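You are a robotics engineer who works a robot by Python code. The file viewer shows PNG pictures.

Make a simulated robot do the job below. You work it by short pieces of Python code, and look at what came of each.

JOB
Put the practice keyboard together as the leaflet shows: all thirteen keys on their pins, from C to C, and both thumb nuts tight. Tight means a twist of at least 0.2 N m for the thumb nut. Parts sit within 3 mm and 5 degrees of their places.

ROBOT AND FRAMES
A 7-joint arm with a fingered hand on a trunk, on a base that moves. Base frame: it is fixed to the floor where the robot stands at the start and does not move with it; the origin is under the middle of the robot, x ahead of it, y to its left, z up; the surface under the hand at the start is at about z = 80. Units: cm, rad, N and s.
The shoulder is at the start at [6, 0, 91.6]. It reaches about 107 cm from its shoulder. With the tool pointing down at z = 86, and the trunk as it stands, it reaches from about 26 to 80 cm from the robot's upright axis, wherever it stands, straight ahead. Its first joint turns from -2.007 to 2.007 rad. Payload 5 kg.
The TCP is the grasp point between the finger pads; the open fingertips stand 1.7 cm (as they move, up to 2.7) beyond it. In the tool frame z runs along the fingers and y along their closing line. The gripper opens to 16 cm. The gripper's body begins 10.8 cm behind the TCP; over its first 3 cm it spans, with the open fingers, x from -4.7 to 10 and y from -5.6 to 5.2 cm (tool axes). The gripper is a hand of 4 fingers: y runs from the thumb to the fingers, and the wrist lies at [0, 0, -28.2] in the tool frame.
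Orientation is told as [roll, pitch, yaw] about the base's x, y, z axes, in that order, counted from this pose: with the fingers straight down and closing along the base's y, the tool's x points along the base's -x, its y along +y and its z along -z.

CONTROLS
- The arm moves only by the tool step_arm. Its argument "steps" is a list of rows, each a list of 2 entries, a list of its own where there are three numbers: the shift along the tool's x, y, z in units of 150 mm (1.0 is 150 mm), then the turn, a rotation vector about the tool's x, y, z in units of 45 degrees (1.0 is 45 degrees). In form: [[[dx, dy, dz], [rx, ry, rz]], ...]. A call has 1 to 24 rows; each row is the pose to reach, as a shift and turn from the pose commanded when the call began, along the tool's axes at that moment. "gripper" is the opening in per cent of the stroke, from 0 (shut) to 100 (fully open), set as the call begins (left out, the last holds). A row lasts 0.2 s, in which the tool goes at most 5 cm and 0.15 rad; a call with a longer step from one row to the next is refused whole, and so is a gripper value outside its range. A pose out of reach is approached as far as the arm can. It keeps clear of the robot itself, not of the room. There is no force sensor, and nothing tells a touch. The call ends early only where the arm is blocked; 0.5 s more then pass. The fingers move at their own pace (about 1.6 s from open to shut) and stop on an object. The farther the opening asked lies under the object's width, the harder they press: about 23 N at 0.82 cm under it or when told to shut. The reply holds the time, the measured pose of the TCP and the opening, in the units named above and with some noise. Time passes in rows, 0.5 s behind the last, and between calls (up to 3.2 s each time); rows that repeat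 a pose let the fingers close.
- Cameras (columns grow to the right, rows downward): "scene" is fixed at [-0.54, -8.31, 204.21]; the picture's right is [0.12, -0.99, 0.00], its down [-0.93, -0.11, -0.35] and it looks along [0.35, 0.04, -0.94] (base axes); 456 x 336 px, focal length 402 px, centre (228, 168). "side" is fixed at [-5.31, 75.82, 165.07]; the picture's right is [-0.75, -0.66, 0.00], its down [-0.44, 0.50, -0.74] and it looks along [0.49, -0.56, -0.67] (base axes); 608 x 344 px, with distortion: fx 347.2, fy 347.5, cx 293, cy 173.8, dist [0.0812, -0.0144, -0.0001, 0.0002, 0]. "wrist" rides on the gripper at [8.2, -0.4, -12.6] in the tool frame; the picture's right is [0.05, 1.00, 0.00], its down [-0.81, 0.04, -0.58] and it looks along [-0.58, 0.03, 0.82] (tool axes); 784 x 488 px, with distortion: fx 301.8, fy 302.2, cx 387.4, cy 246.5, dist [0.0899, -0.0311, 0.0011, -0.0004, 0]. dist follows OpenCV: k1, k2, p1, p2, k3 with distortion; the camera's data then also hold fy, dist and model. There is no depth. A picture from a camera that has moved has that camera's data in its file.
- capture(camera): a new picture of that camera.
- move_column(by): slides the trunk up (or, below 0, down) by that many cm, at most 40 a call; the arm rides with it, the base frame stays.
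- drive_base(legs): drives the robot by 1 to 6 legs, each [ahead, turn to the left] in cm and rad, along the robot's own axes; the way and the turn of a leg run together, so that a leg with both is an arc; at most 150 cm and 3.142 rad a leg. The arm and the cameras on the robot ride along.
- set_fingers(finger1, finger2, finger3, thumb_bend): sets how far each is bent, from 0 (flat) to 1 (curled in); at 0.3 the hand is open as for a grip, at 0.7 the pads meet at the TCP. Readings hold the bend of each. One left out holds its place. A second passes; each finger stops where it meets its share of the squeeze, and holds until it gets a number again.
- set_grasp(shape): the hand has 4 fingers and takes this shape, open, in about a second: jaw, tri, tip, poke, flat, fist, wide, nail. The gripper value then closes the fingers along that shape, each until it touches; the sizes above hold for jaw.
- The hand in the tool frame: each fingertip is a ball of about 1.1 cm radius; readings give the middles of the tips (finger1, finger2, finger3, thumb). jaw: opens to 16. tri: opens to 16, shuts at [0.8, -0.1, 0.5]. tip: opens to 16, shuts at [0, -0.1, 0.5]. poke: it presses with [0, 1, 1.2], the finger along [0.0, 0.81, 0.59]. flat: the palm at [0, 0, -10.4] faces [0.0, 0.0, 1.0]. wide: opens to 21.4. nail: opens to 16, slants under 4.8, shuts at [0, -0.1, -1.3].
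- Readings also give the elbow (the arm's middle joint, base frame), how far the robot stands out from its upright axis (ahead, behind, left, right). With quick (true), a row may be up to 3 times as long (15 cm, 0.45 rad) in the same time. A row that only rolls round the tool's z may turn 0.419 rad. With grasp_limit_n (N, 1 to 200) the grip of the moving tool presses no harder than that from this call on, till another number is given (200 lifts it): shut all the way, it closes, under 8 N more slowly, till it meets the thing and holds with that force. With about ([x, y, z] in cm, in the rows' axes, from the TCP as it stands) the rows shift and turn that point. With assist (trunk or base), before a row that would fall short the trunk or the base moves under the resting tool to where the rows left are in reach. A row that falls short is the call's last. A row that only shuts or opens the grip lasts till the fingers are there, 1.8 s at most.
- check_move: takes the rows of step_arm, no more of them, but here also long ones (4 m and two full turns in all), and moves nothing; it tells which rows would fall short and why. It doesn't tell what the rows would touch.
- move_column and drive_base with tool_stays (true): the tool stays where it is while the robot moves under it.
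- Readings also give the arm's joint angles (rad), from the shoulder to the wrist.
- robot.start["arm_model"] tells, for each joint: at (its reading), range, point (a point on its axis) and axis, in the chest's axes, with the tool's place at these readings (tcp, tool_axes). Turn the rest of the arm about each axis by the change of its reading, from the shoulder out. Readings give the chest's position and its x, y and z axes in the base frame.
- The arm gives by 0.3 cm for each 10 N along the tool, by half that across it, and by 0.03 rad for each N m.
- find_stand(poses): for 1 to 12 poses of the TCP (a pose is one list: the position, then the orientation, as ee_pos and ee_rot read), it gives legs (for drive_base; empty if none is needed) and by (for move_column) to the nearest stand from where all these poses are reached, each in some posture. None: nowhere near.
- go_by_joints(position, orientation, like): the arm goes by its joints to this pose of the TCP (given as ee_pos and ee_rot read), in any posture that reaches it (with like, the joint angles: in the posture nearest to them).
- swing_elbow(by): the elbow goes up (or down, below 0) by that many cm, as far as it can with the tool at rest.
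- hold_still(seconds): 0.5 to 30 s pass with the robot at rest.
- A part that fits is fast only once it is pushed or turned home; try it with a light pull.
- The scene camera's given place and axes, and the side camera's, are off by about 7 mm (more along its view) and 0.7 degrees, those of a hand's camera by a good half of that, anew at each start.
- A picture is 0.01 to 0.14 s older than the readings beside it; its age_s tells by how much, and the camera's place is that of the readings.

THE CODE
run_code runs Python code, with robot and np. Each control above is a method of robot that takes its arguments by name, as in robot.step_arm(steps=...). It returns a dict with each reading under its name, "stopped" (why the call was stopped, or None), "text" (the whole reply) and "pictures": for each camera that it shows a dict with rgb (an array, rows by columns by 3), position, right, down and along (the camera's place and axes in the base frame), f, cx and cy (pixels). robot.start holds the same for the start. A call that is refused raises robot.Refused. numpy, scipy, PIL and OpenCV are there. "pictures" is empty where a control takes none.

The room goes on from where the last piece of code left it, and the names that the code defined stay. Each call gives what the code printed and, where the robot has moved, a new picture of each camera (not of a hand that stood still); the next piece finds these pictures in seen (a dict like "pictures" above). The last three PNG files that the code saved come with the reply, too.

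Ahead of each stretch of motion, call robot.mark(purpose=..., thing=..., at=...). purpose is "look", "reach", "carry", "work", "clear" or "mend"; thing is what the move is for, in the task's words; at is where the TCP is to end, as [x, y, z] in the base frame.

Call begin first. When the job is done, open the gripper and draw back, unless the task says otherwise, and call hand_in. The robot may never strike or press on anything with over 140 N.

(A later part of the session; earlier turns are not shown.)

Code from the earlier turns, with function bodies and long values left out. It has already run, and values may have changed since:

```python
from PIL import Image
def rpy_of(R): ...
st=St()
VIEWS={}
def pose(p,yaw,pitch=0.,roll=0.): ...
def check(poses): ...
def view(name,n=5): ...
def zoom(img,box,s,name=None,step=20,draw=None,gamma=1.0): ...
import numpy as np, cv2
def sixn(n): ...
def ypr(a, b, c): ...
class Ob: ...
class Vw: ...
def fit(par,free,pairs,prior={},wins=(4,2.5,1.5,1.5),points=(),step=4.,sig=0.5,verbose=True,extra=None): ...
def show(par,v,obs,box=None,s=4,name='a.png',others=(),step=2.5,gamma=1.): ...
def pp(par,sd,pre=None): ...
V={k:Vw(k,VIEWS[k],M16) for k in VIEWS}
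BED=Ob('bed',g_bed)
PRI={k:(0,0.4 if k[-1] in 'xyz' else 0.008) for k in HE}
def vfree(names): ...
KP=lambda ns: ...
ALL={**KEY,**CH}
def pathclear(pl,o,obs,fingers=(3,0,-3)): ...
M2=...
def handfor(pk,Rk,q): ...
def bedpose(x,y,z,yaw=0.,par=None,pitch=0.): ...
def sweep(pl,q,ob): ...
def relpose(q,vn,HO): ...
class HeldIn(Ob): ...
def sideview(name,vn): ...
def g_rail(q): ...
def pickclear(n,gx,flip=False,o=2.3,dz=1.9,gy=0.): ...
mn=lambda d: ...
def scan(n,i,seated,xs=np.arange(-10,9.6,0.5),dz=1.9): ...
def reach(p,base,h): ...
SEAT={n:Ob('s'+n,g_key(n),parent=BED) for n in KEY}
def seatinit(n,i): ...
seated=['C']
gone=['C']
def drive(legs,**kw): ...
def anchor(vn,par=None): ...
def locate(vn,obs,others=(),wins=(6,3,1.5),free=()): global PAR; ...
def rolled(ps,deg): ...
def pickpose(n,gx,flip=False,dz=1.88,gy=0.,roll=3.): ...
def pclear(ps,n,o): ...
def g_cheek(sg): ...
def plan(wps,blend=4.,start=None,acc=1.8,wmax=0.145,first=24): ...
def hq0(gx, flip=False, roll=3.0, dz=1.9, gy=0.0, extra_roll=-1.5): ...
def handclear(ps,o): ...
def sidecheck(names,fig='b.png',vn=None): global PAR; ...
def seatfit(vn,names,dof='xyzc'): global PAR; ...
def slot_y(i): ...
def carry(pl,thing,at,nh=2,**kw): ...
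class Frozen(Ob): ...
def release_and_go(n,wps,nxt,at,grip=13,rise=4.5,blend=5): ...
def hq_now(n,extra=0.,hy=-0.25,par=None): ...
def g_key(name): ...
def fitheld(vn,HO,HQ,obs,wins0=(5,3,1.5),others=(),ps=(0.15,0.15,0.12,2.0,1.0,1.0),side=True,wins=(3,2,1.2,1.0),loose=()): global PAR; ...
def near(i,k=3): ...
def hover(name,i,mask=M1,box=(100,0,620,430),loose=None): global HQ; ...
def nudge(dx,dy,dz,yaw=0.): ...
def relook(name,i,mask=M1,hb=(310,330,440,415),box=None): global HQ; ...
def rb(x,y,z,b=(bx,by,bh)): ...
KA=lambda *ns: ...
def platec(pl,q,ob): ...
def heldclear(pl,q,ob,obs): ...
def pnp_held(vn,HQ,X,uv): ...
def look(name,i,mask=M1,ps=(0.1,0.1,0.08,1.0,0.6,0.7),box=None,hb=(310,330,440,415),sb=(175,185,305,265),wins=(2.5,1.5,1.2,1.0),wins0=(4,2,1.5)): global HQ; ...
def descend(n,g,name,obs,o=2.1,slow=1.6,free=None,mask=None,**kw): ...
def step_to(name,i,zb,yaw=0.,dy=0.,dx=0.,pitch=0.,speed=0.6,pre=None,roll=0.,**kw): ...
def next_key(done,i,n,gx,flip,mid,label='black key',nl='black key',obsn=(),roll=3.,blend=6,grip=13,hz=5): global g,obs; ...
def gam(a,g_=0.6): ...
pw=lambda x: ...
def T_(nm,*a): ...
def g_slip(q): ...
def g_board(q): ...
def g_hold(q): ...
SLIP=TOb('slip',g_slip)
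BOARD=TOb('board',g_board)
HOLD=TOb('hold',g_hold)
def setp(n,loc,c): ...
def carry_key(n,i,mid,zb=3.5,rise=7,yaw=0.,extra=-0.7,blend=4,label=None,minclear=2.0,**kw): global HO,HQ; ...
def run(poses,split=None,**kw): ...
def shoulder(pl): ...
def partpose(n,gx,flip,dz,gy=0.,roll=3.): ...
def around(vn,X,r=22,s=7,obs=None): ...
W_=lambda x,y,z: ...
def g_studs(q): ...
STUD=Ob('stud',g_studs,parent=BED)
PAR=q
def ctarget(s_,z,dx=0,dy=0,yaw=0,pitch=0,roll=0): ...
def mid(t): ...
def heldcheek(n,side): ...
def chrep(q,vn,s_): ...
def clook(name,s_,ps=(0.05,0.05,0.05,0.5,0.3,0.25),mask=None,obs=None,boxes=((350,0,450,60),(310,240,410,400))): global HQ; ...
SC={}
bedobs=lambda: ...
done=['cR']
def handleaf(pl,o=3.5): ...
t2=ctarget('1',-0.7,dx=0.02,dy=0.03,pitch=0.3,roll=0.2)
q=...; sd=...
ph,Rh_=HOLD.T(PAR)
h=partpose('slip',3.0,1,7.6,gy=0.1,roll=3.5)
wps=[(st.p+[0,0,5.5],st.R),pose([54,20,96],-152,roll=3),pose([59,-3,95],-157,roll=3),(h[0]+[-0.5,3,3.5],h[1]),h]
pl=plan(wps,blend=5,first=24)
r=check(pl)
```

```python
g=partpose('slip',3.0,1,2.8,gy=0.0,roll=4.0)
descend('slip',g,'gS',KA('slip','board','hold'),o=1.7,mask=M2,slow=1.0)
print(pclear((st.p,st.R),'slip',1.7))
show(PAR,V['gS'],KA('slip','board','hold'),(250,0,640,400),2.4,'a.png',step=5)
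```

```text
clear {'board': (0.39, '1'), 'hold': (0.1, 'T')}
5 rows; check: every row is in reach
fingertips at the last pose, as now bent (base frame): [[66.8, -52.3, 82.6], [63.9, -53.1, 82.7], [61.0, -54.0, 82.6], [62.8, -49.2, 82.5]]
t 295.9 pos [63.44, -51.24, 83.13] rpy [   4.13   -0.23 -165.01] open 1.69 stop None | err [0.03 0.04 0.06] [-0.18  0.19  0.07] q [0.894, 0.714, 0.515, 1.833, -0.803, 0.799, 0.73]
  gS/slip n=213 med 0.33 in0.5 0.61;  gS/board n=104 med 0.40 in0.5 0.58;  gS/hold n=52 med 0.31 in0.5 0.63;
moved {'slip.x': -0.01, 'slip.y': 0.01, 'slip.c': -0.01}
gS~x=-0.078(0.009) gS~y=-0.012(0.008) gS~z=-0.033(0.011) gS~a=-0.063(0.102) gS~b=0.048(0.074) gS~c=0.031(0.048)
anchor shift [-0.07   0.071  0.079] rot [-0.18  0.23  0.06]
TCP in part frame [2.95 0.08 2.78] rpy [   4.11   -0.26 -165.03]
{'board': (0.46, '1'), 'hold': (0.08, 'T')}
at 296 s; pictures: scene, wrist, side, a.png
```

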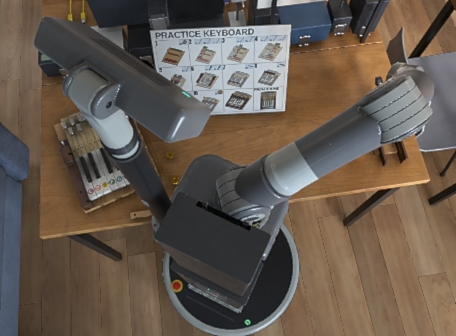

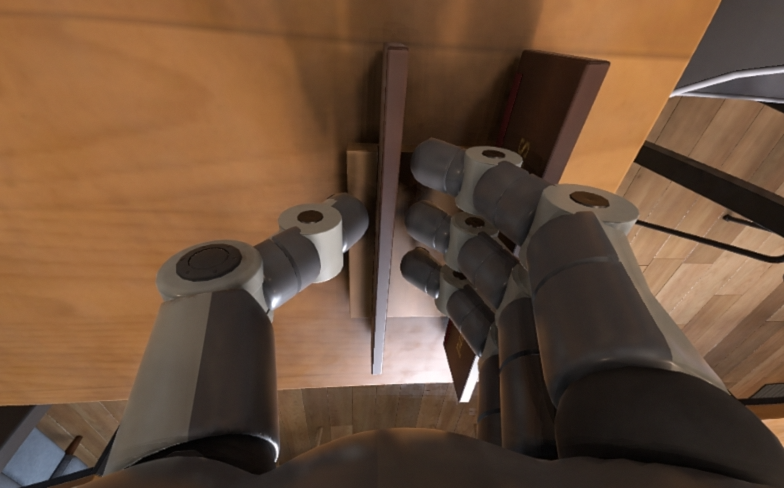

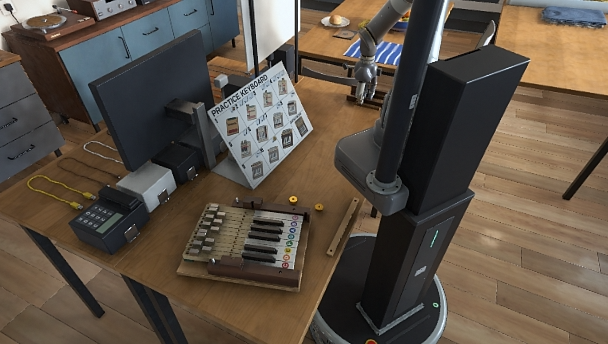

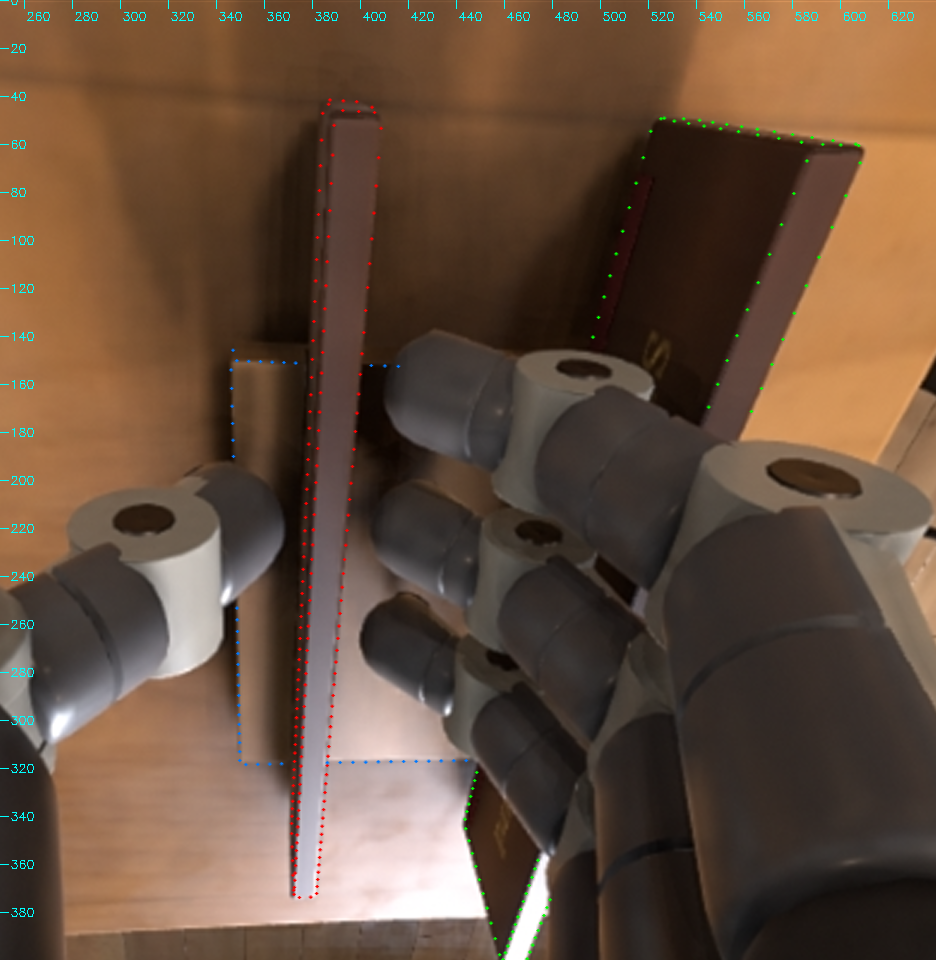

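```python
g=partpose('slip',2.95,1,2.72,gy=-0.12,roll=4.0)
robot.mark(purpose='carry',thing='key slip',at=[30.9,31.5,86.8])
run([g]*4,gripper=0)
HO=Ob('H',SLIP.gf,held=True);HQ=hq_now('slip',hy=-0.25)
print(st.last['fingertips'])
ay=SLIP.T(PAR)[1][:,1]
run(plan([(st.p+[0,0,1.5],st.R,0.8),(st.p+[0,0,5.0]+0.5*ay,st.R,2.0)],blend=0.6))
gone.add('slip') if isinstance(gone,set) else gone.append('slip')
MS=[[(105,488),(165,305),(161,275),(190,246),(262,236),(283,226),(287,206),(330,196),(350,190),(372,196),(379,212),(378,232),(356,256),(354,275),(305,297),(283,315),(284,440),(284,488)],
[(465,488),(466,360),(420,300),(392,282),(389,250),(393,240),(392,222),(395,200),(420,194),(397,178),(397,145),(420,133),(455,142),(490,142),(508,155),(510,168),(540,180),(590,183),(620,205),(616,245),(730,385),(784,415),(784,488)],M2[2]]
view('lS',4);V['lS']=Vw('lS',VIEWS['lS'],MS)
HQ=fitheld('lS',HO,HQ,KA('board','hold'),side=False,ps=(0.2,0.2,0.15,3,2,1),wins=(6,3,1.5,1.2));anchor('lS')
show(HQ,V['lS'],[HO]+KA('board','hold'),(300,0,560,410),2.4,'a.png',step=5)
```

```text
t 297.2 pos [63.32, -51.22, 83.0] rpy [ 4.0100e+00  6.0000e-02 -1.6495e+02] open 0.5 stop None | err [-0.07  0.18 -0.09] [ 0.   -0.06  0.14] q [0.901, 0.716, 0.518, 1.834, -0.798, 0.791, 0.726]
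expected in hand [ 2.95 -0.25 -2.63] [  4.   0. 180.]
[[3.01, 0.81, 0.5], [0.0, 0.84, 0.51], [-2.98, 0.82, 0.62], [-0.04, -1.95, 0.43]]
t 298.6 pos [63.23, -50.89, 88.32] rpy [   4.18    0.23 -165.01] open 0.5 stop None | err [-0.03  0.02  0.23] [-0.12 -0.27  0.09] q [0.934, 0.62, 0.56, 1.841, -0.745, 0.878, 0.644]
H.x=3.013(0.016) H.y=-0.357(0.020) H.z=-2.567(0.055) H.a=3.084(0.469) H.b=0.664(0.288) H.c=179.833(0.032) lS~x=-0.008(0.012) lS~y=-0.004(0.014) lS~z=-0.163(0.015) lS~a=-0.036(0.103) lS~b=0.090(0.088) lS~c=0.055(0.061)
H:0.22 board:0.17 hold:0.14
anchor shift [-0.019  0.023 -0.01 ] rot [-0.08 -0.23  0.1 ]
at 299 s; pictures: scene, wrist, side, a.png
```

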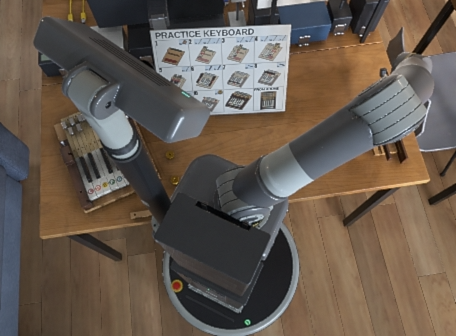

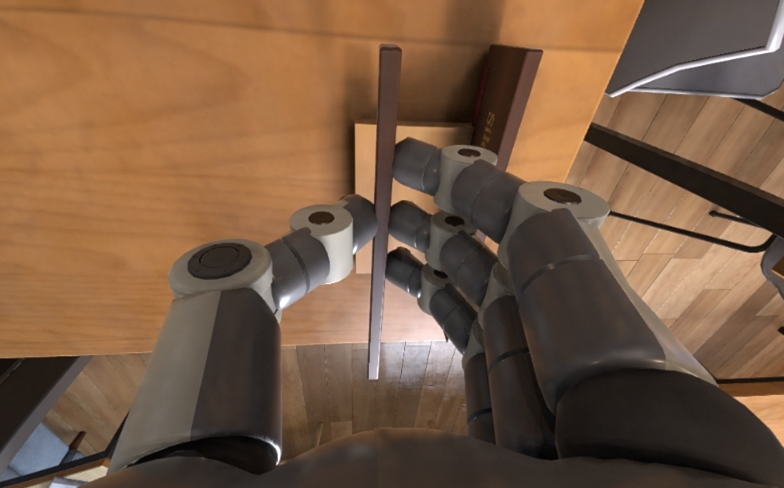

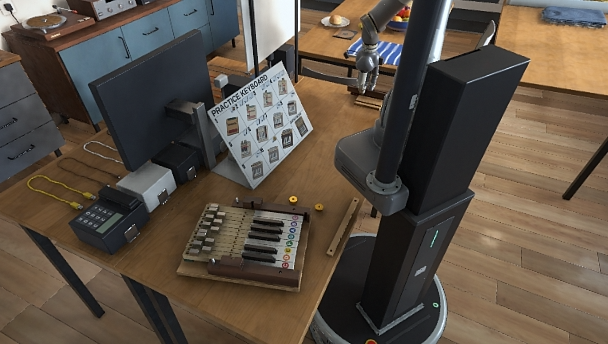

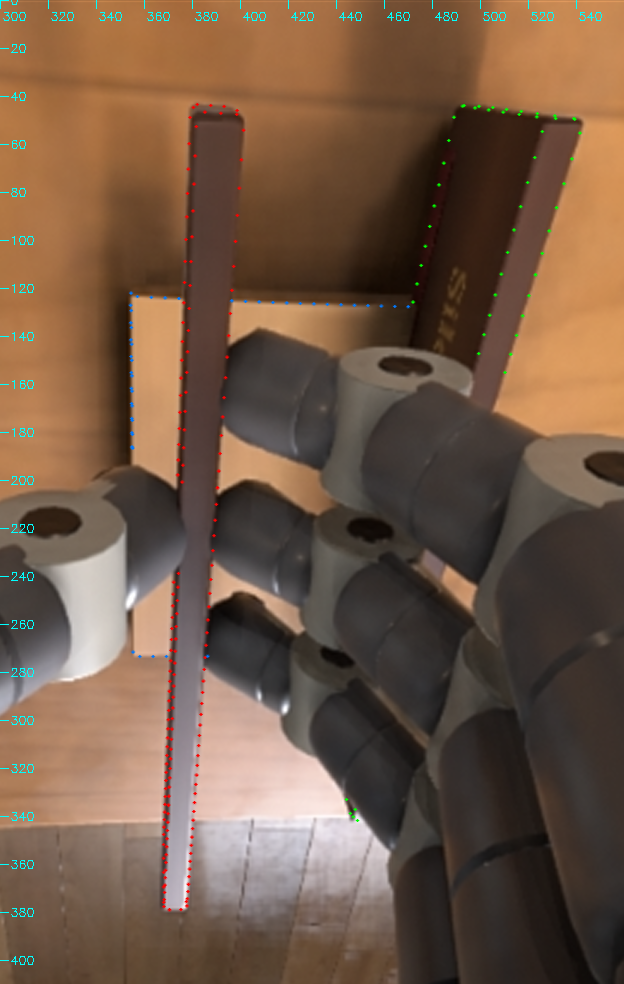

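```python
def groove(xc):
    P_=[]
    for n,sg in (('cR',1),('cL',-1)):
        c=PAR['s%s.c'%n];y=sg*(PAR['c_yi']-PAR['c_gd'])
        P_.append(np.array([PAR['s%s.x'%n]+xc-y*c,PAR['s%s.y'%n]+xc*c+y]))
    return P_
XS=(PAR['c_a0']+PAR['c_a1'])/2;XB=(PAR['c_n0']+PAR['c_n1'])/2
print(groove(XS),groove(XB))
def btarget(xc,z,dx=0,dy=0,yaw=0,pitch=0,roll=0):
    a,b=groove(xc);m=(a+b)/2;d=b-a
    p,R=bedpose(m[0]+dx,m[1]+dy,z,np.degrees(np.arctan2(d[1],d[0]))+yaw,pitch=pitch);return handfor(p,R@ypr(np.radians(roll),0,0),HQ)
tg=btarget(XS,3.6);print(tg[0],np.degrees(rpy_of(tg[1])))
wps=[(st.p+[0,2,3],st.R),pose([60.5,-25,92],-140,roll=3),pose([58,0,92],-112,roll=3),pose([49,21,93],-82,roll=3),(tg[0]+[1.5,-0.5,3.5],tg[1]),(*tg,1.5)]
pl=plan(wps,blend=5,first=24);r=check(pl);shoulder(pl);sweep(pl,HQ,HO);platec(pl,HQ,HO);handleaf(pl,0.6);heldclear(pl,HQ,HO,KA('board','hold')+list(SC.values())+[SEAT[n] for n in seated]);print(plan.split)
```

```text
[array([-18.13438123, -19.01103107]), array([-18.19996789,   1.55217558])] [array([ -1.83797187, -19.05238903]), array([-1.90355853,  1.56562413])]
[31.06987449 31.63980853 89.19100021] [  3.08633411   0.6540294  -58.187773  ]
28 rows; check: every row is in reach
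fingertips at the last pose, as now bent (base frame): [[30.4, 34.7, 88.7], [31.9, 32.1, 88.7], [33.5, 29.6, 88.7], [29.8, 30.8, 88.8]]
shoulder-wrist 32.2..53.3
held part/hand to leaflet 4.4, to shoulder axis 25.4
to trunk plate 5.9
hand to leaflet (6.8, 12)
held part to others {'scR': (0.99, 27), 'scL': (1.03, 27), 'sC': (1.97, 27), 'sC2': (2.02, 27)}
[14, 14]
at 299 s; pictures: scene, wrist, side
```

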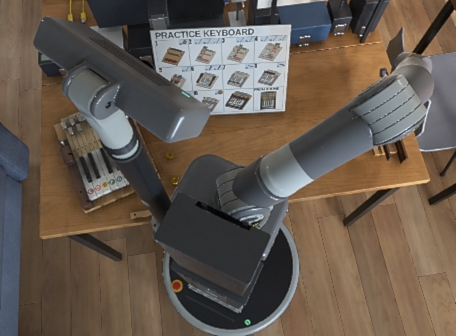

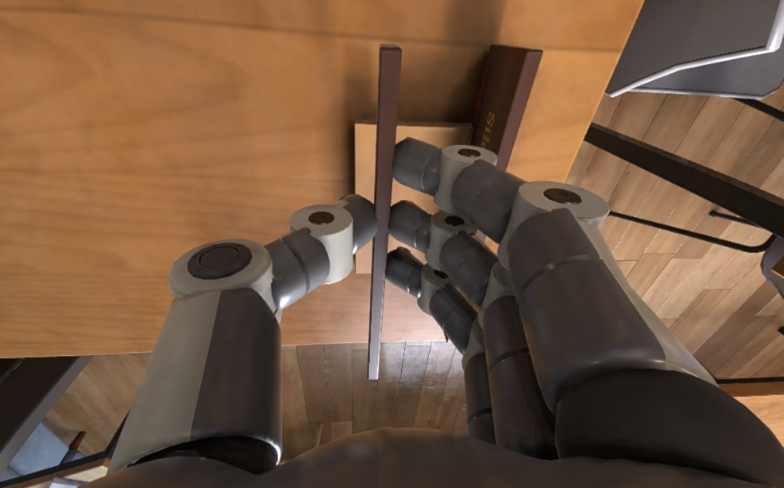

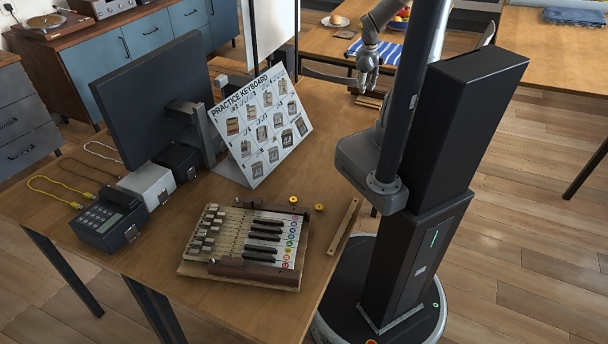

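```python
tg=btarget(XS,3.6,dx=1.2)
wps=[(st.p+[0,2,3],st.R),pose([61,-25,94],-140,roll=3),pose([58.8,0,95],-112,roll=3),pose([49,21,94.5],-82,roll=3),(tg[0]+[1.5,-0.5,3.5],tg[1]),(*tg,1.5)]
pl=plan(wps,blend=5,first=24);r=check(pl);shoulder(pl);sweep(pl,HQ,HO);platec(pl,HQ,HO)
def brep(q,vn,xc,L):
    t,R,a=relpose(q,vn,HO);A,B=groove(xc)
    r_=t+R@[-L/2,0,0];l_=t+R@[L/2,0,0]
    print('right end: dx %.3f gap %.3f z %.2f | left end: dx %.3f gap %.3f z %.2f'%(r_[0]-A[0],r_[1]-A[1],r_[2],l_[0]-B[0],B[1]-l_[1],l_[2]),'rpy',np.round(a,2))
def blook(name,xc,L,ps=(0.05,0.05,0.05,1.0,0.4,0.25),mask=None,sb=(255,190,325,290),free=False):
    global HQ
    view(name,5);V[name]=Vw(name,VIEWS[name],mask or MS)
    HQ=fitheld(name,HO,HQ,[STUD]+bedobs(),ps=ps,wins0=(4,2,1.5),wins=(2.5,1.5,1.2,1.0),loose=['cL','cR'] if free else ()) if not free else fitb(name,ps)
    brep(HQ,name,xc,L);anchor(name);bshow(name,L,sb)
def fitb(name,ps):
    q=fitheld(name,HO,HQ,[STUD]+bedobs(),ps=ps,wins0=(4,2,1.5),wins=(2.5,1.5,1.2,1.0))
    lf=KP(['scL','scR'])+['scL.z','scR.z'];pri={k:(PAR[k],0.04 if k[-1]!='c' else 0.003) for k in lf}
    q,sd=fit(q,vfree([name])+lf,[(V[name],[STUD]+bedobs(),[HO])],{**PRI,**pri},wins=(2,1.5,1.2),step=2.5,verbose=False);pp(q,sd,('scL.','scR.'))
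    PAR.update({k:q[k] for k in lf+sixn(name+'~')});return q
def bshow(name,L,sb):
    v=V[name];c=v.cam(HQ);pk,Rk=HO.T(HQ,v);ims=[]
    for s_ in (1,-1):
        m=c.proj((pk+Rk@[s_*L/2,0,0])[None])[0];x0=int(m[0]-35);y0=max(0,int(m[1]-30))
        ims.append(np.hstack([zoom(gam(v.img,0.6),(x0,y0,x0+70,y0+60),7,None),show(HQ,v,[HO]+bedobs(),(x0,y0,x0+70,y0+60),7,None,step=3,gamma=0.6)]))
    Image.fromarray(np.vstack(ims)).save('a.png')
    show(HQ,V[name+'s'],[HeldIn(HO,name)]+list(SC.values()),sb,8,'b.png',step=3,gamma=0.7)
if 'every row' in r['text']:
    run(pl,split=list(plan.split))
    blook('hS',XS,PAR['s_L'],ps=(0.1,0.1,0.1,1.5,0.8,0.4),free=True)
```

```text
28 rows; check: every row is in reach
fingertips at the last pose, as now bent (base frame): [[31.4, 35.3, 88.7], [33.0, 32.7, 88.7], [34.6, 30.2, 88.7], [30.8, 31.4, 88.8]]
shoulder-wrist 33.7..53.3
held part/hand to leaflet 5.2, to shoulder axis 25.9
to trunk plate 6.6
t 301.8 pos [58.43, -0.4, 95.11] rpy [ 3.090e+00 -1.100e-01 -1.123e+02] open 0.49 stop None | err [-0.02 -0.    0.19] [-0.14 -0.04 -0.17] q [0.7, -0.101, 1.318, 2.447, -0.106, 0.791, 0.384]
t 307.3 pos [32.16, 32.17, 89.2] rpy [  3.09   0.63 -58.04] open 0.51 stop None | err [ 0.07 -0.1   0.01] [-0.02 -0.02  0.15] q [-1.147, 0.387, 0.74, 2.232, -0.705, 0.742, 1.168]
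H.x=2.967(0.017) H.y=-0.361(0.021) H.z=-2.621(0.049) H.a=4.130(0.487) H.b=0.252(0.267) H.c=180.251(0.029) hS~x=-0.111(0.004) hS~y=0.019(0.004) hS~z=0.093(0.007) hS~a=-0.158(0.026) hS~b=-0.061(0.027) hS~c=-0.047(0.014)
H:0.17 bed:0.21 sC:0.40 sE:0.36 sD:0.29 sF:0.45 sG:0.46 sA:0.50 sB:0.46 sC2:0.39 sk2:0.42 sk3:0.41 sk1:0.26 sk4:0.27 sk5:0.53 scR:0.23 scL:0.26 H:0.37
scL.x=3.254(0.010) scL.y=2.126(0.008) scL.c=0.041(0.034) scR.x=3.273(0.016) scR.y=-19.627(0.034) scR.c=-0.245(0.119) scL.z=-1.217(0.014) scR.z=-1.211(0.030)
right end: dx 1.300 gap 0.085 z 3.59 | left end: dx 1.029 gap 0.097 z 3.68 rpy [ 0.93 -0.25 90.82]
anchor shift [-0.068 -0.074  0.078] rot [-0.06 -0.16  0.2 ]
at 307 s; pictures: scene, wrist, side, a.png, b.png
```

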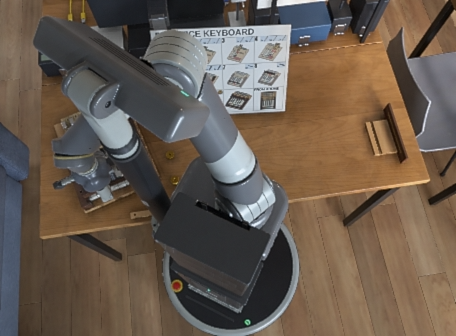

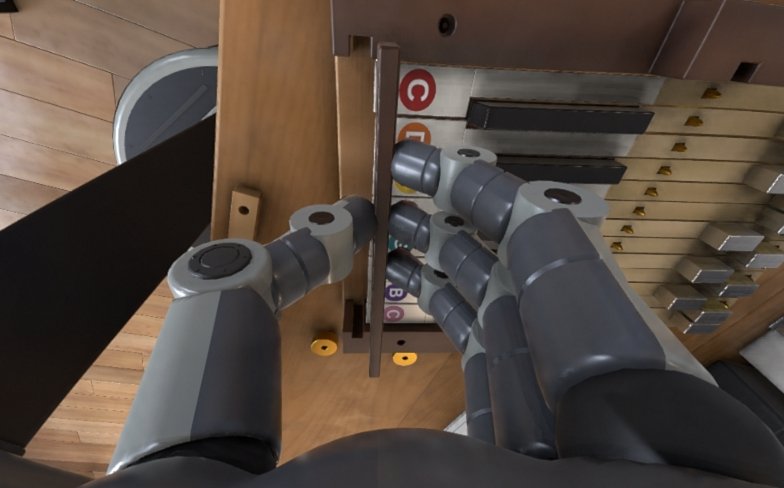

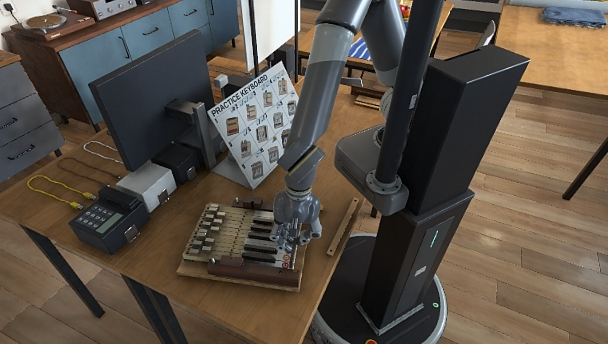

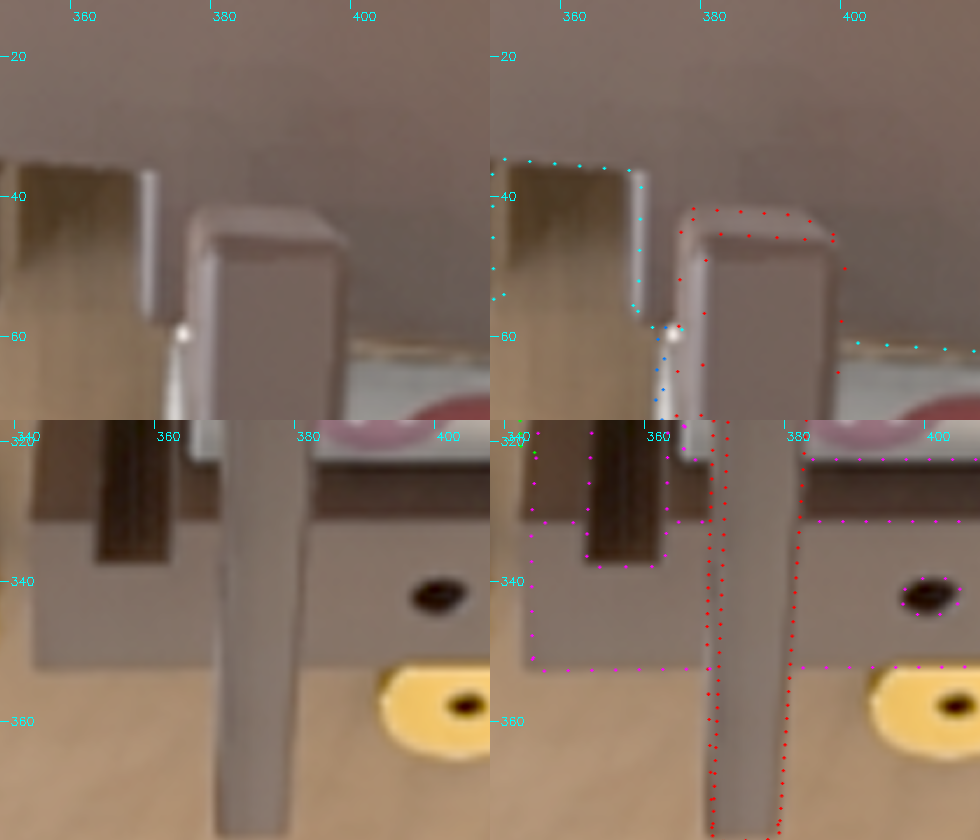

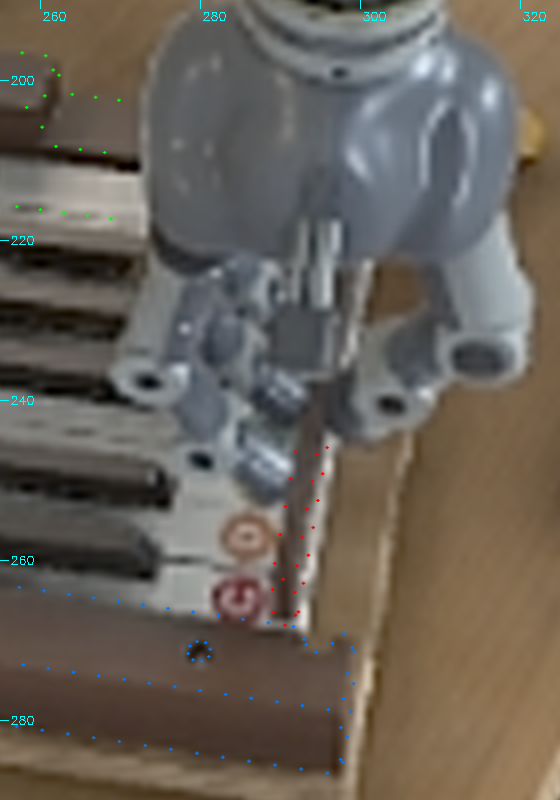

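```python
run(plan([(*btarget(XS,3.3,dx=0.2),0.7),(*btarget(XS,2.95),0.35)],blend=0.2))
blook('hS2',XS,PAR['s_L'])
```

```text
t 308.1 pos [31.15, 31.66, 88.49] rpy [  4.01   0.52 -58.9 ] open 0.51 stop None | err [ 0.13  0.07 -0.09] [ 0.15  0.23 -0.15] q [-1.19, 0.38, 0.721, 2.262, -0.726, 0.709, 1.253]
H.x=2.962(0.012) H.y=-0.370(0.011) H.z=-2.613(0.034) H.a=4.388(0.250) H.b=0.175(0.192) H.c=180.269(0.027) hS2~x=-0.084(0.004) hS2~y=0.002(0.004) hS2~z=0.058(0.007) hS2~a=-0.021(0.022) hS2~b=-0.048(0.026) hS2~c=0.010(0.013)
H:0.21 bed:0.16 sC:0.33 sE:0.28 sD:0.23 sF:0.38 sG:0.65 sA:0.48 sB:0.60 sC2:0.35 sk2:0.31 sk3:0.31 sk1:0.27 sk4:0.32 sk5:0.52 scR:0.13 scL:0.19 H:0.29
right end: dx 0.052 gap 0.110 z 2.84 | left end: dx 0.089 gap 0.071 z 2.94 rpy [ 0.38 -0.29 89.95]
anchor shift [ 0.076  0.051 -0.052] rot [ 0.12  0.21 -0.13]
at 308 s; pictures: scene, wrist, side, a.png, b.png
```

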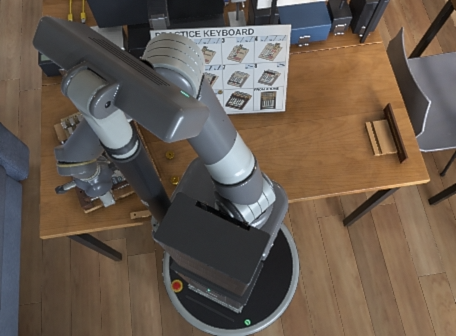

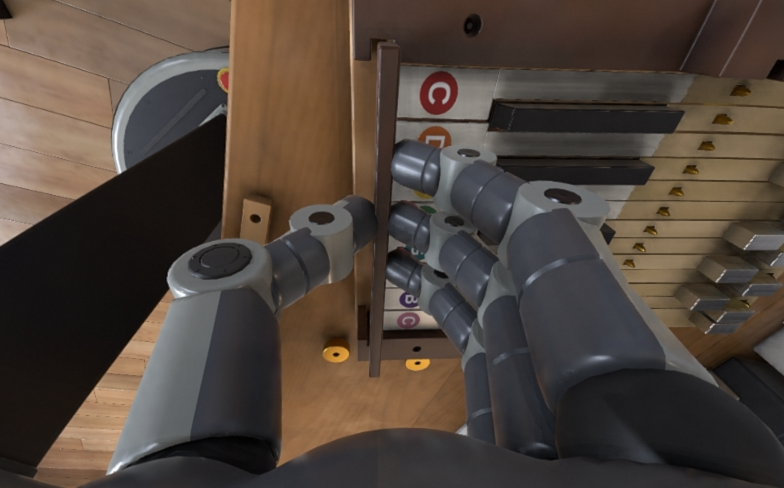

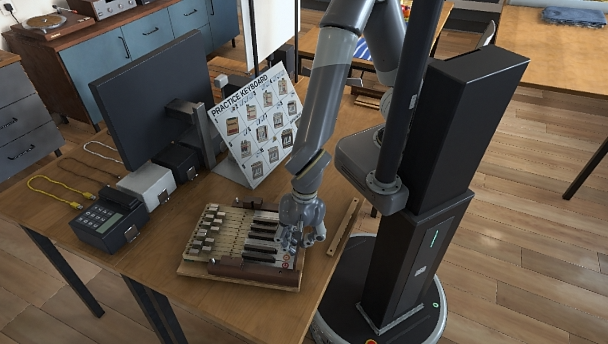

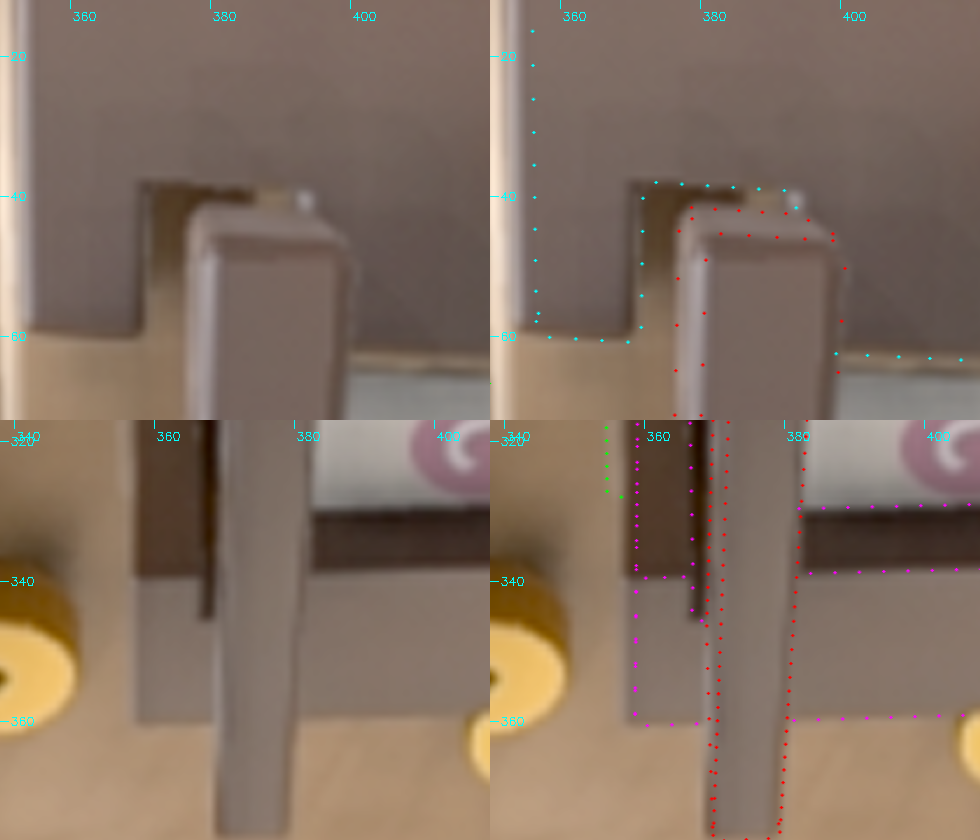

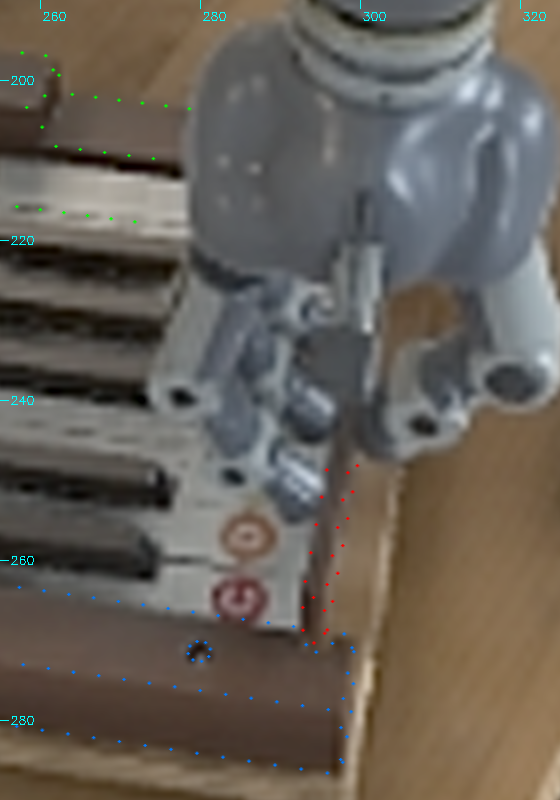

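```python
run(plan([(*btarget(XS,2.85,dx=-0.04),0.25),(*btarget(XS,1.9,dx=-0.04),0.4)],blend=0.1))
blook('hS3',XS,PAR['s_L'],ps=(0.08,0.08,0.08,2,1.5,0.4))
for z in (1.3,1.1,0.9,0.7): print(z,handclear(btarget(XS,z),0.55),handclear(btarget(XS,z),1.6))
```

```text
t 309.1 pos [30.94, 31.74, 87.34] rpy [  4.41   0.23 -58.84] open 0.51 stop None | err [-0.05  0.17 -0.18] [ 0.04 -0.   -0.07] q [-1.227, 0.401, 0.691, 2.267, -0.763, 0.684, 1.307]
H.x=2.962(0.026) H.y=-0.340(0.032) H.z=-2.605(0.070) H.a=4.488(0.754) H.b=0.130(0.399) H.c=180.156(0.057) hS3~x=-0.044(0.004) hS3~y=-0.083(0.003) hS3~z=0.085(0.006) hS3~a=0.076(0.021) hS3~b=0.079(0.025) hS3~c=0.019(0.014)
H:0.41 bed:0.13 sC:0.37 sE:0.39 sD:0.43 sF:0.40 sG:0.51 sA:0.53 sB:0.43 sC2:0.35 sk2:0.30 sk3:0.31 sk1:0.31 sk4:0.38 sk5:0.53 scR:0.18 scL:0.20 H:0.21
right end: dx -0.103 gap 0.115 z 1.83 | left end: dx -0.040 gap 0.065 z 1.92 rpy [ 0.1  -0.26 89.88]
anchor shift [-0.056 -0.016 -0.024] rot [ 0.18  0.11 -0.07]
1.3 {'C': (0.93, '1'), 'E': (0.58, '2'), 'D': (0.59, '1'), 'F': (0.57, '3'), 'G': (0.57, '3')} {'C': (0.96, '1'), 'E': (0.62, '2'), 'D': (0.63, '1'), 'F': (0.62, '3'), 'G': (0.61, '3')}
1.1 {'C': (0.76, '1'), 'E': (0.38, '2'), 'D': (0.39, '1'), 'F': (0.38, '3'), 'G': (0.37, '3')} {'C': (0.8, '1'), 'E': (0.42, '2'), 'D': (0.43, '1'), 'F': (0.42, '3'), 'G': (0.41, '3')}
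0.9 {'C': (0.61, '1'), 'E': (0.18, '2'), 'D': (0.19, '1'), 'F': (0.18, '3'), 'G': (0.17, '3')} {'C': (0.64, '1'), 'E': (0.22, '2'), 'D': (0.23, '1'), 'F': (0.22, '3'), 'G': (0.21, '3')}
0.7 {'C': (0.46, '1'), 'E': (-0.02, '2'), 'D': (-0.01, '1'), 'F': (-0.02, '3'), 'G': (-0.03, '3')} {'C': (0.49, '1'), 'E': (0.02, '2'), 'D': (0.03, '1'), 'F': (0.02, '3'), 'G': (0.01, '3')}
at 309 s; pictures: scene, wrist, side, a.png, b.png
```

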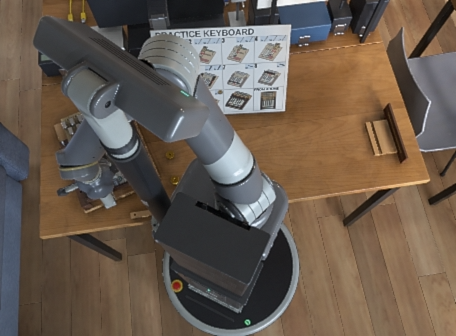

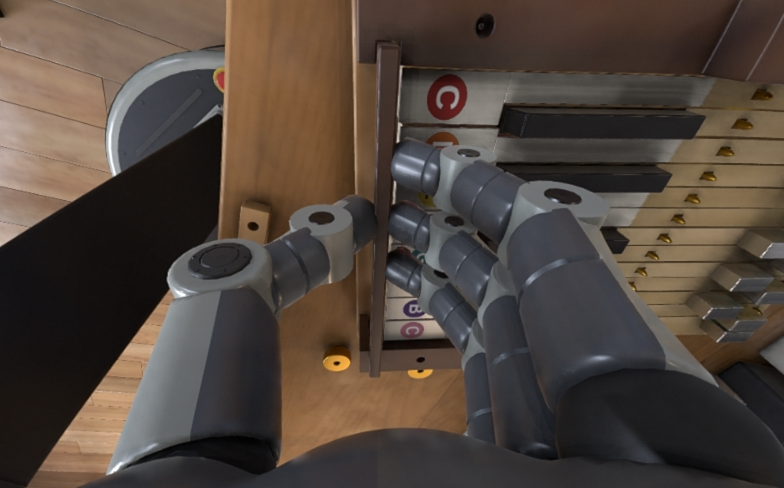

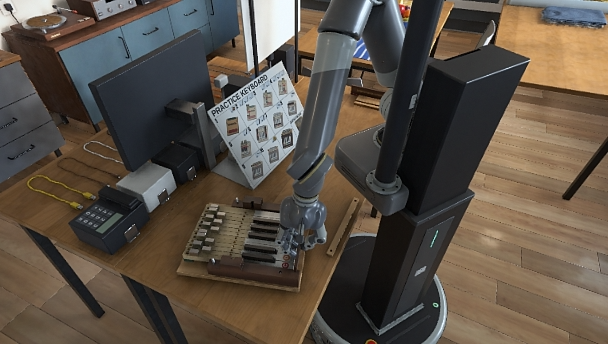

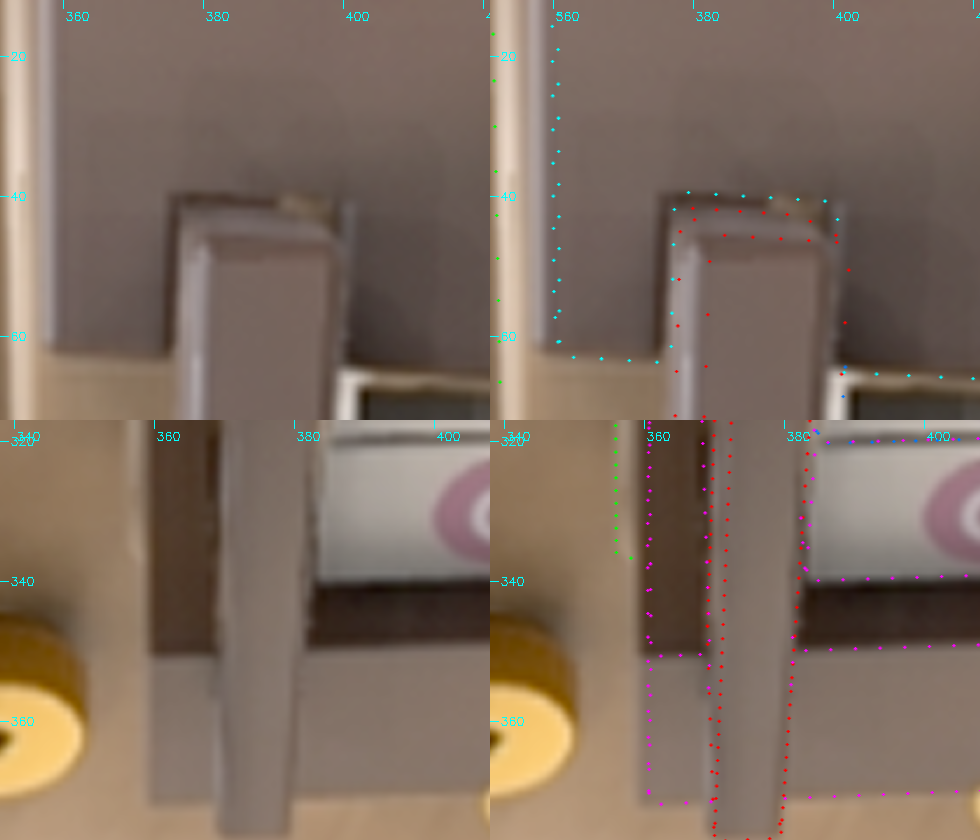

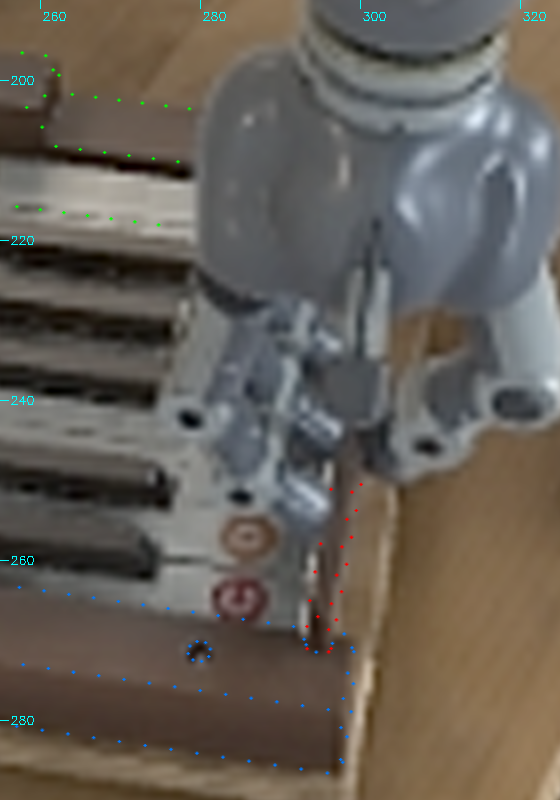

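```python
run(plan([(*btarget(XS,0.98,dx=-0.02,roll=0.1),0.45)]))
robot.mark(purpose='clear',thing='key slip',at=list(map(float,st.p+[0,0,4])))
run([(st.p+[0,0,0.03],st.R)]*2,gripper=11)
view('sS',4);V['sS']=Vw('sS',VIEWS['sS'],M2)
SB={}
for n,ob,xc,z in (('slip',SLIP,XS,-1.25),('board',BOARD,XB,PAR['c_nz']-1.22)):
    SB[n]=Ob('s'+n,ob.gf,parent=BED);a,b=groove(xc);m=(a+b)/2;d=b-a
    for k,v_ in zip(sixn('s'+n+'.'),(m[0],m[1],z,0,0,np.arctan2(d[1],d[0]))): PAR[k]=v_
locate('sS',[STUD]+bedobs(),wins=(4,2,1.3))
show(PAR,V['sS'],[SB['slip']]+bedobs(),(300,0,520,400),2.6,'a.png',step=5,gamma=0.7)
sideview('sSs','sS');show(PAR,V['sSs'],[SB['slip']]+bedobs(),(255,190,325,290),8,'b.png',step=3,gamma=0.7)
```

```text
t 310.3 pos [31.15, 31.56, 86.56] rpy [  4.3   -0.11 -58.96] open 0.51 stop None | err [ 0.18 -0.01 -0.02] [-0.27 -0.06 -0.3 ] q [-1.244, 0.424, 0.67, 2.264, -0.785, 0.675, 1.328]
t 311.6 pos [31.1, 31.57, 86.73] rpy [  4.3   -0.11 -58.84] open 1.89 stop None | err [0.13 0.   0.12] [-0.27 -0.06 -0.18] q [-1.244, 0.422, 0.672, 2.264, -0.784, 0.679, 1.325]
  sS/bed n=78 med 0.45 in0.5 0.55;  sS/sC n=104 med 0.30 in0.5 0.72;  sS/sE n=59 med 0.57 in0.5 0.46;  sS/sD n=106 med 0.54 in0.5 0.47;  sS/sF n=58 med 0.68 in0.5 0.38;  sS/sG n=56 med 0.65 in0.5 0.36;  sS/sA n=49 med 0.69 in0.5 0.31;  sS/sB n=69 med 0.52 in0.5 0.49;  sS/sC2 n=65 med 0.41 in0.5 0.62;  sS/sk2 n=31 med 0.43 in0.5 0.55;  sS/sk3 n=41 med 0.54 in0.5 0.46;  sS/sk1 n=34 med 0.21 in0.5 0.85;  sS/sk4 n=113 med 0.54 in0.5 0.42;  sS/sk5 n=64 med 0.49 in0.5 0.52;  sS/scR n=81 med 0.20 in0.5 0.74;  sS/scL n=99 med 0.74 in0.5 0.38;
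sS~x=-0.080(0.004) sS~y=0.019(0.003) sS~z=-0.053(0.008) sS~a=-0.080(0.025) sS~b=-0.017(0.032) sS~c=-0.273(0.017)
anchor shift [0.024 0.029 0.049] rot [-0.37 -0.05 -0.44]
at 312 s; pictures: scene, wrist, side, a.png, b.png
```

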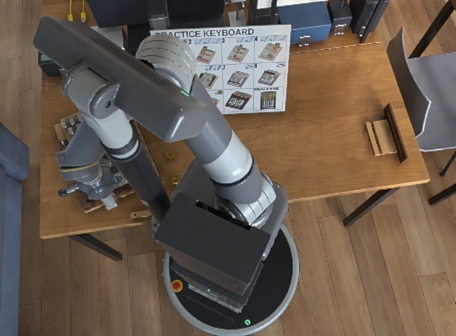

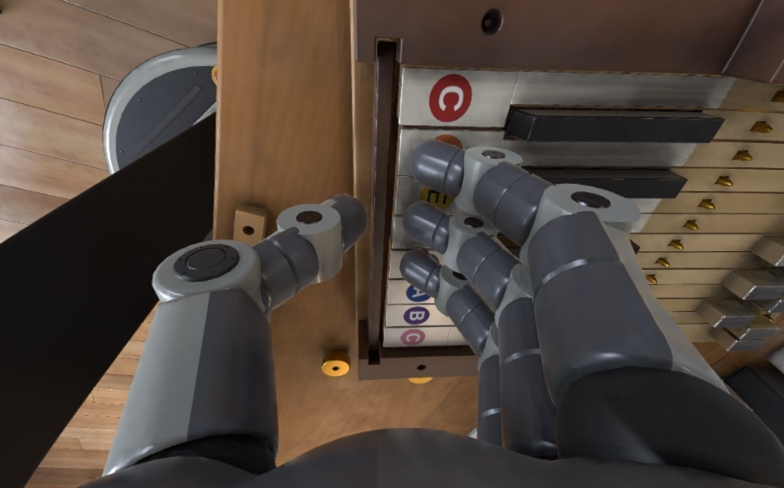

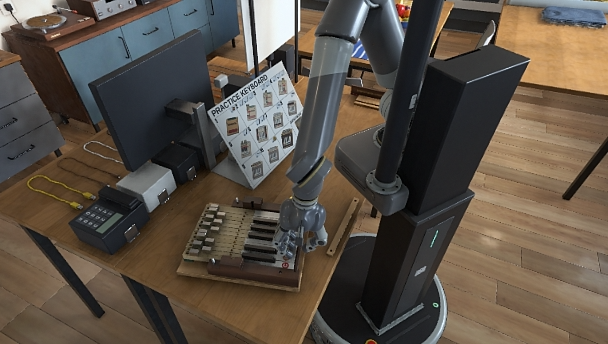

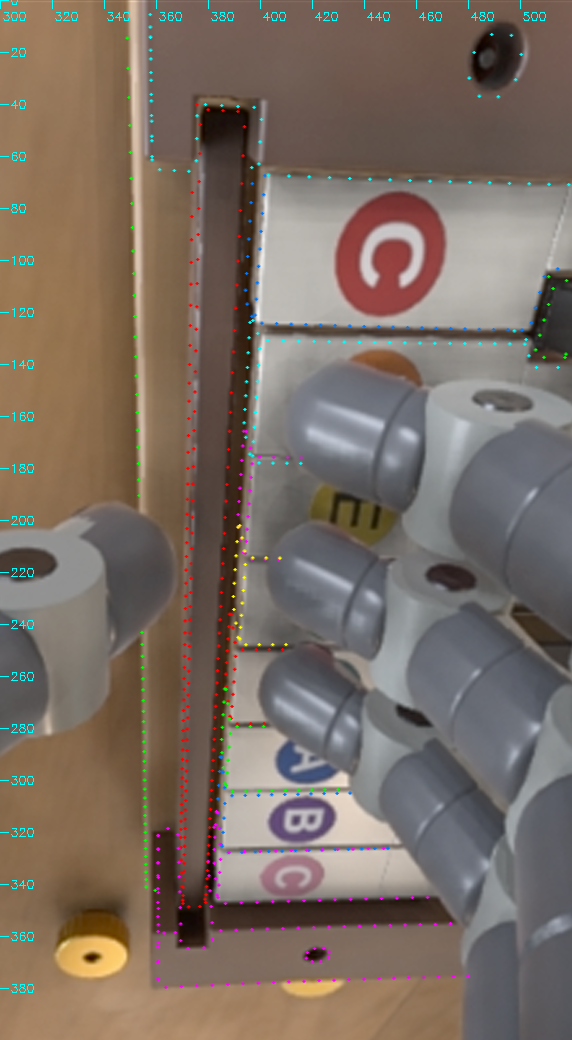

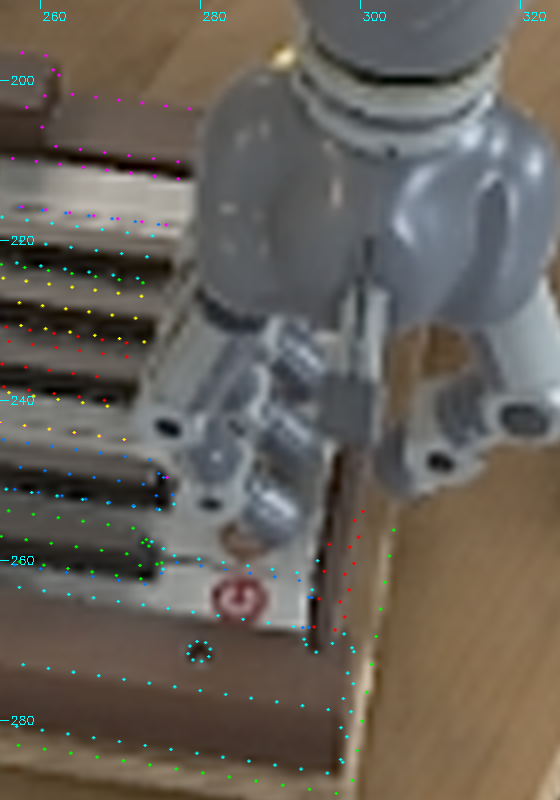

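```python
lf=KP(['scL','scR'])
pri={k:(PAR[k],0.06 if k[-1]!='c' else 0.004) for k in lf};pri.update({k:(PAR[k],0.3 if k[-1] in 'xyz' else 0.03) for k in sixn('sslip.')})
q,sd=fit(PAR,vfree(['sS'])+lf+sixn('sslip.'),[(V['sS'],[SB['slip'],STUD]+bedobs(),[])],{**PRI,**pri},wins=(3,2,1.2),step=2.5,verbose=False);pp(q,sd,('sS','sslip.','scL.','scR.'))
PAR.update({k:q[k] for k in lf+sixn('sS~')});anchor('sS')
a=np.hstack([zoom(gam(V['sS'].img,0.5),(350,20,420,80),7,None),show(q,V['sS'],[SB['slip']]+bedobs(),(350,20,420,80),7,None,step=3,gamma=0.5)])
b=np.hstack([zoom(gam(V['sS'].img,0.5),(340,315,410,375),7,None),show(q,V['sS'],[SB['slip']]+bedobs(),(340,315,410,375),7,None,step=3,gamma=0.5)])
Image.fromarray(np.vstack([a,b])).save('a.png')
h=partpose('board',3.0,1,8.8,gy=-0.12,roll=4);print(h[0])
wps=[(st.p+[0,0,5],st.R),pose([50,21,95],-85,roll=4),pose([58.8,0,95],-112,roll=4),pose([62,-28,94.5],-140,roll=4),(h[0]+[-0.3,3,2.5],h[1]),h]
pl=plan(wps,blend=5,first=24);r=check(pl);shoulder(pl);print(plan.split,pathclear(pl[1:],1.9,list(SC.values())+[SEAT[n] for n in seated]+KA('board')));handleaf(pl)
```

```text
sS~x=-0.053(0.004) sS~y=-0.026(0.004) sS~z=-0.074(0.008) sS~a=0.039(0.027) sS~b=-0.001(0.029) sS~c=-0.108(0.017) scL.x=3.183(0.006) scL.y=2.091(0.013) scL.c=0.099(0.045) scR.x=3.163(0.015) scR.y=-19.592(0.039) scR.c=-0.233(0.122) sslip.x=-18.256(0.072) sslip.y=-8.743(0.042) sslip.z=-1.319(0.132) sslip.a=0.111(1.599) sslip.b=0.687(0.790) sslip.c=89.913(0.080)
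anchor shift [ 0.027 -0.045 -0.021] rot [0.12 0.02 0.16]
[ 64.94564079 -57.16927263  89.12694372]
28 rows; check: every row is in reach
fingertips at the last pose, as now bent (base frame): [[68.9, -58.0, 88.5], [66.0, -58.8, 88.5], [63.1, -59.6, 88.5], [64.9, -54.9, 88.4]]
shoulder-wrist 33.5..59.7
[14, 14] {}
hand to leaflet (7.1, 13)
at 312 s; pictures: scene, wrist, side, a.png
```

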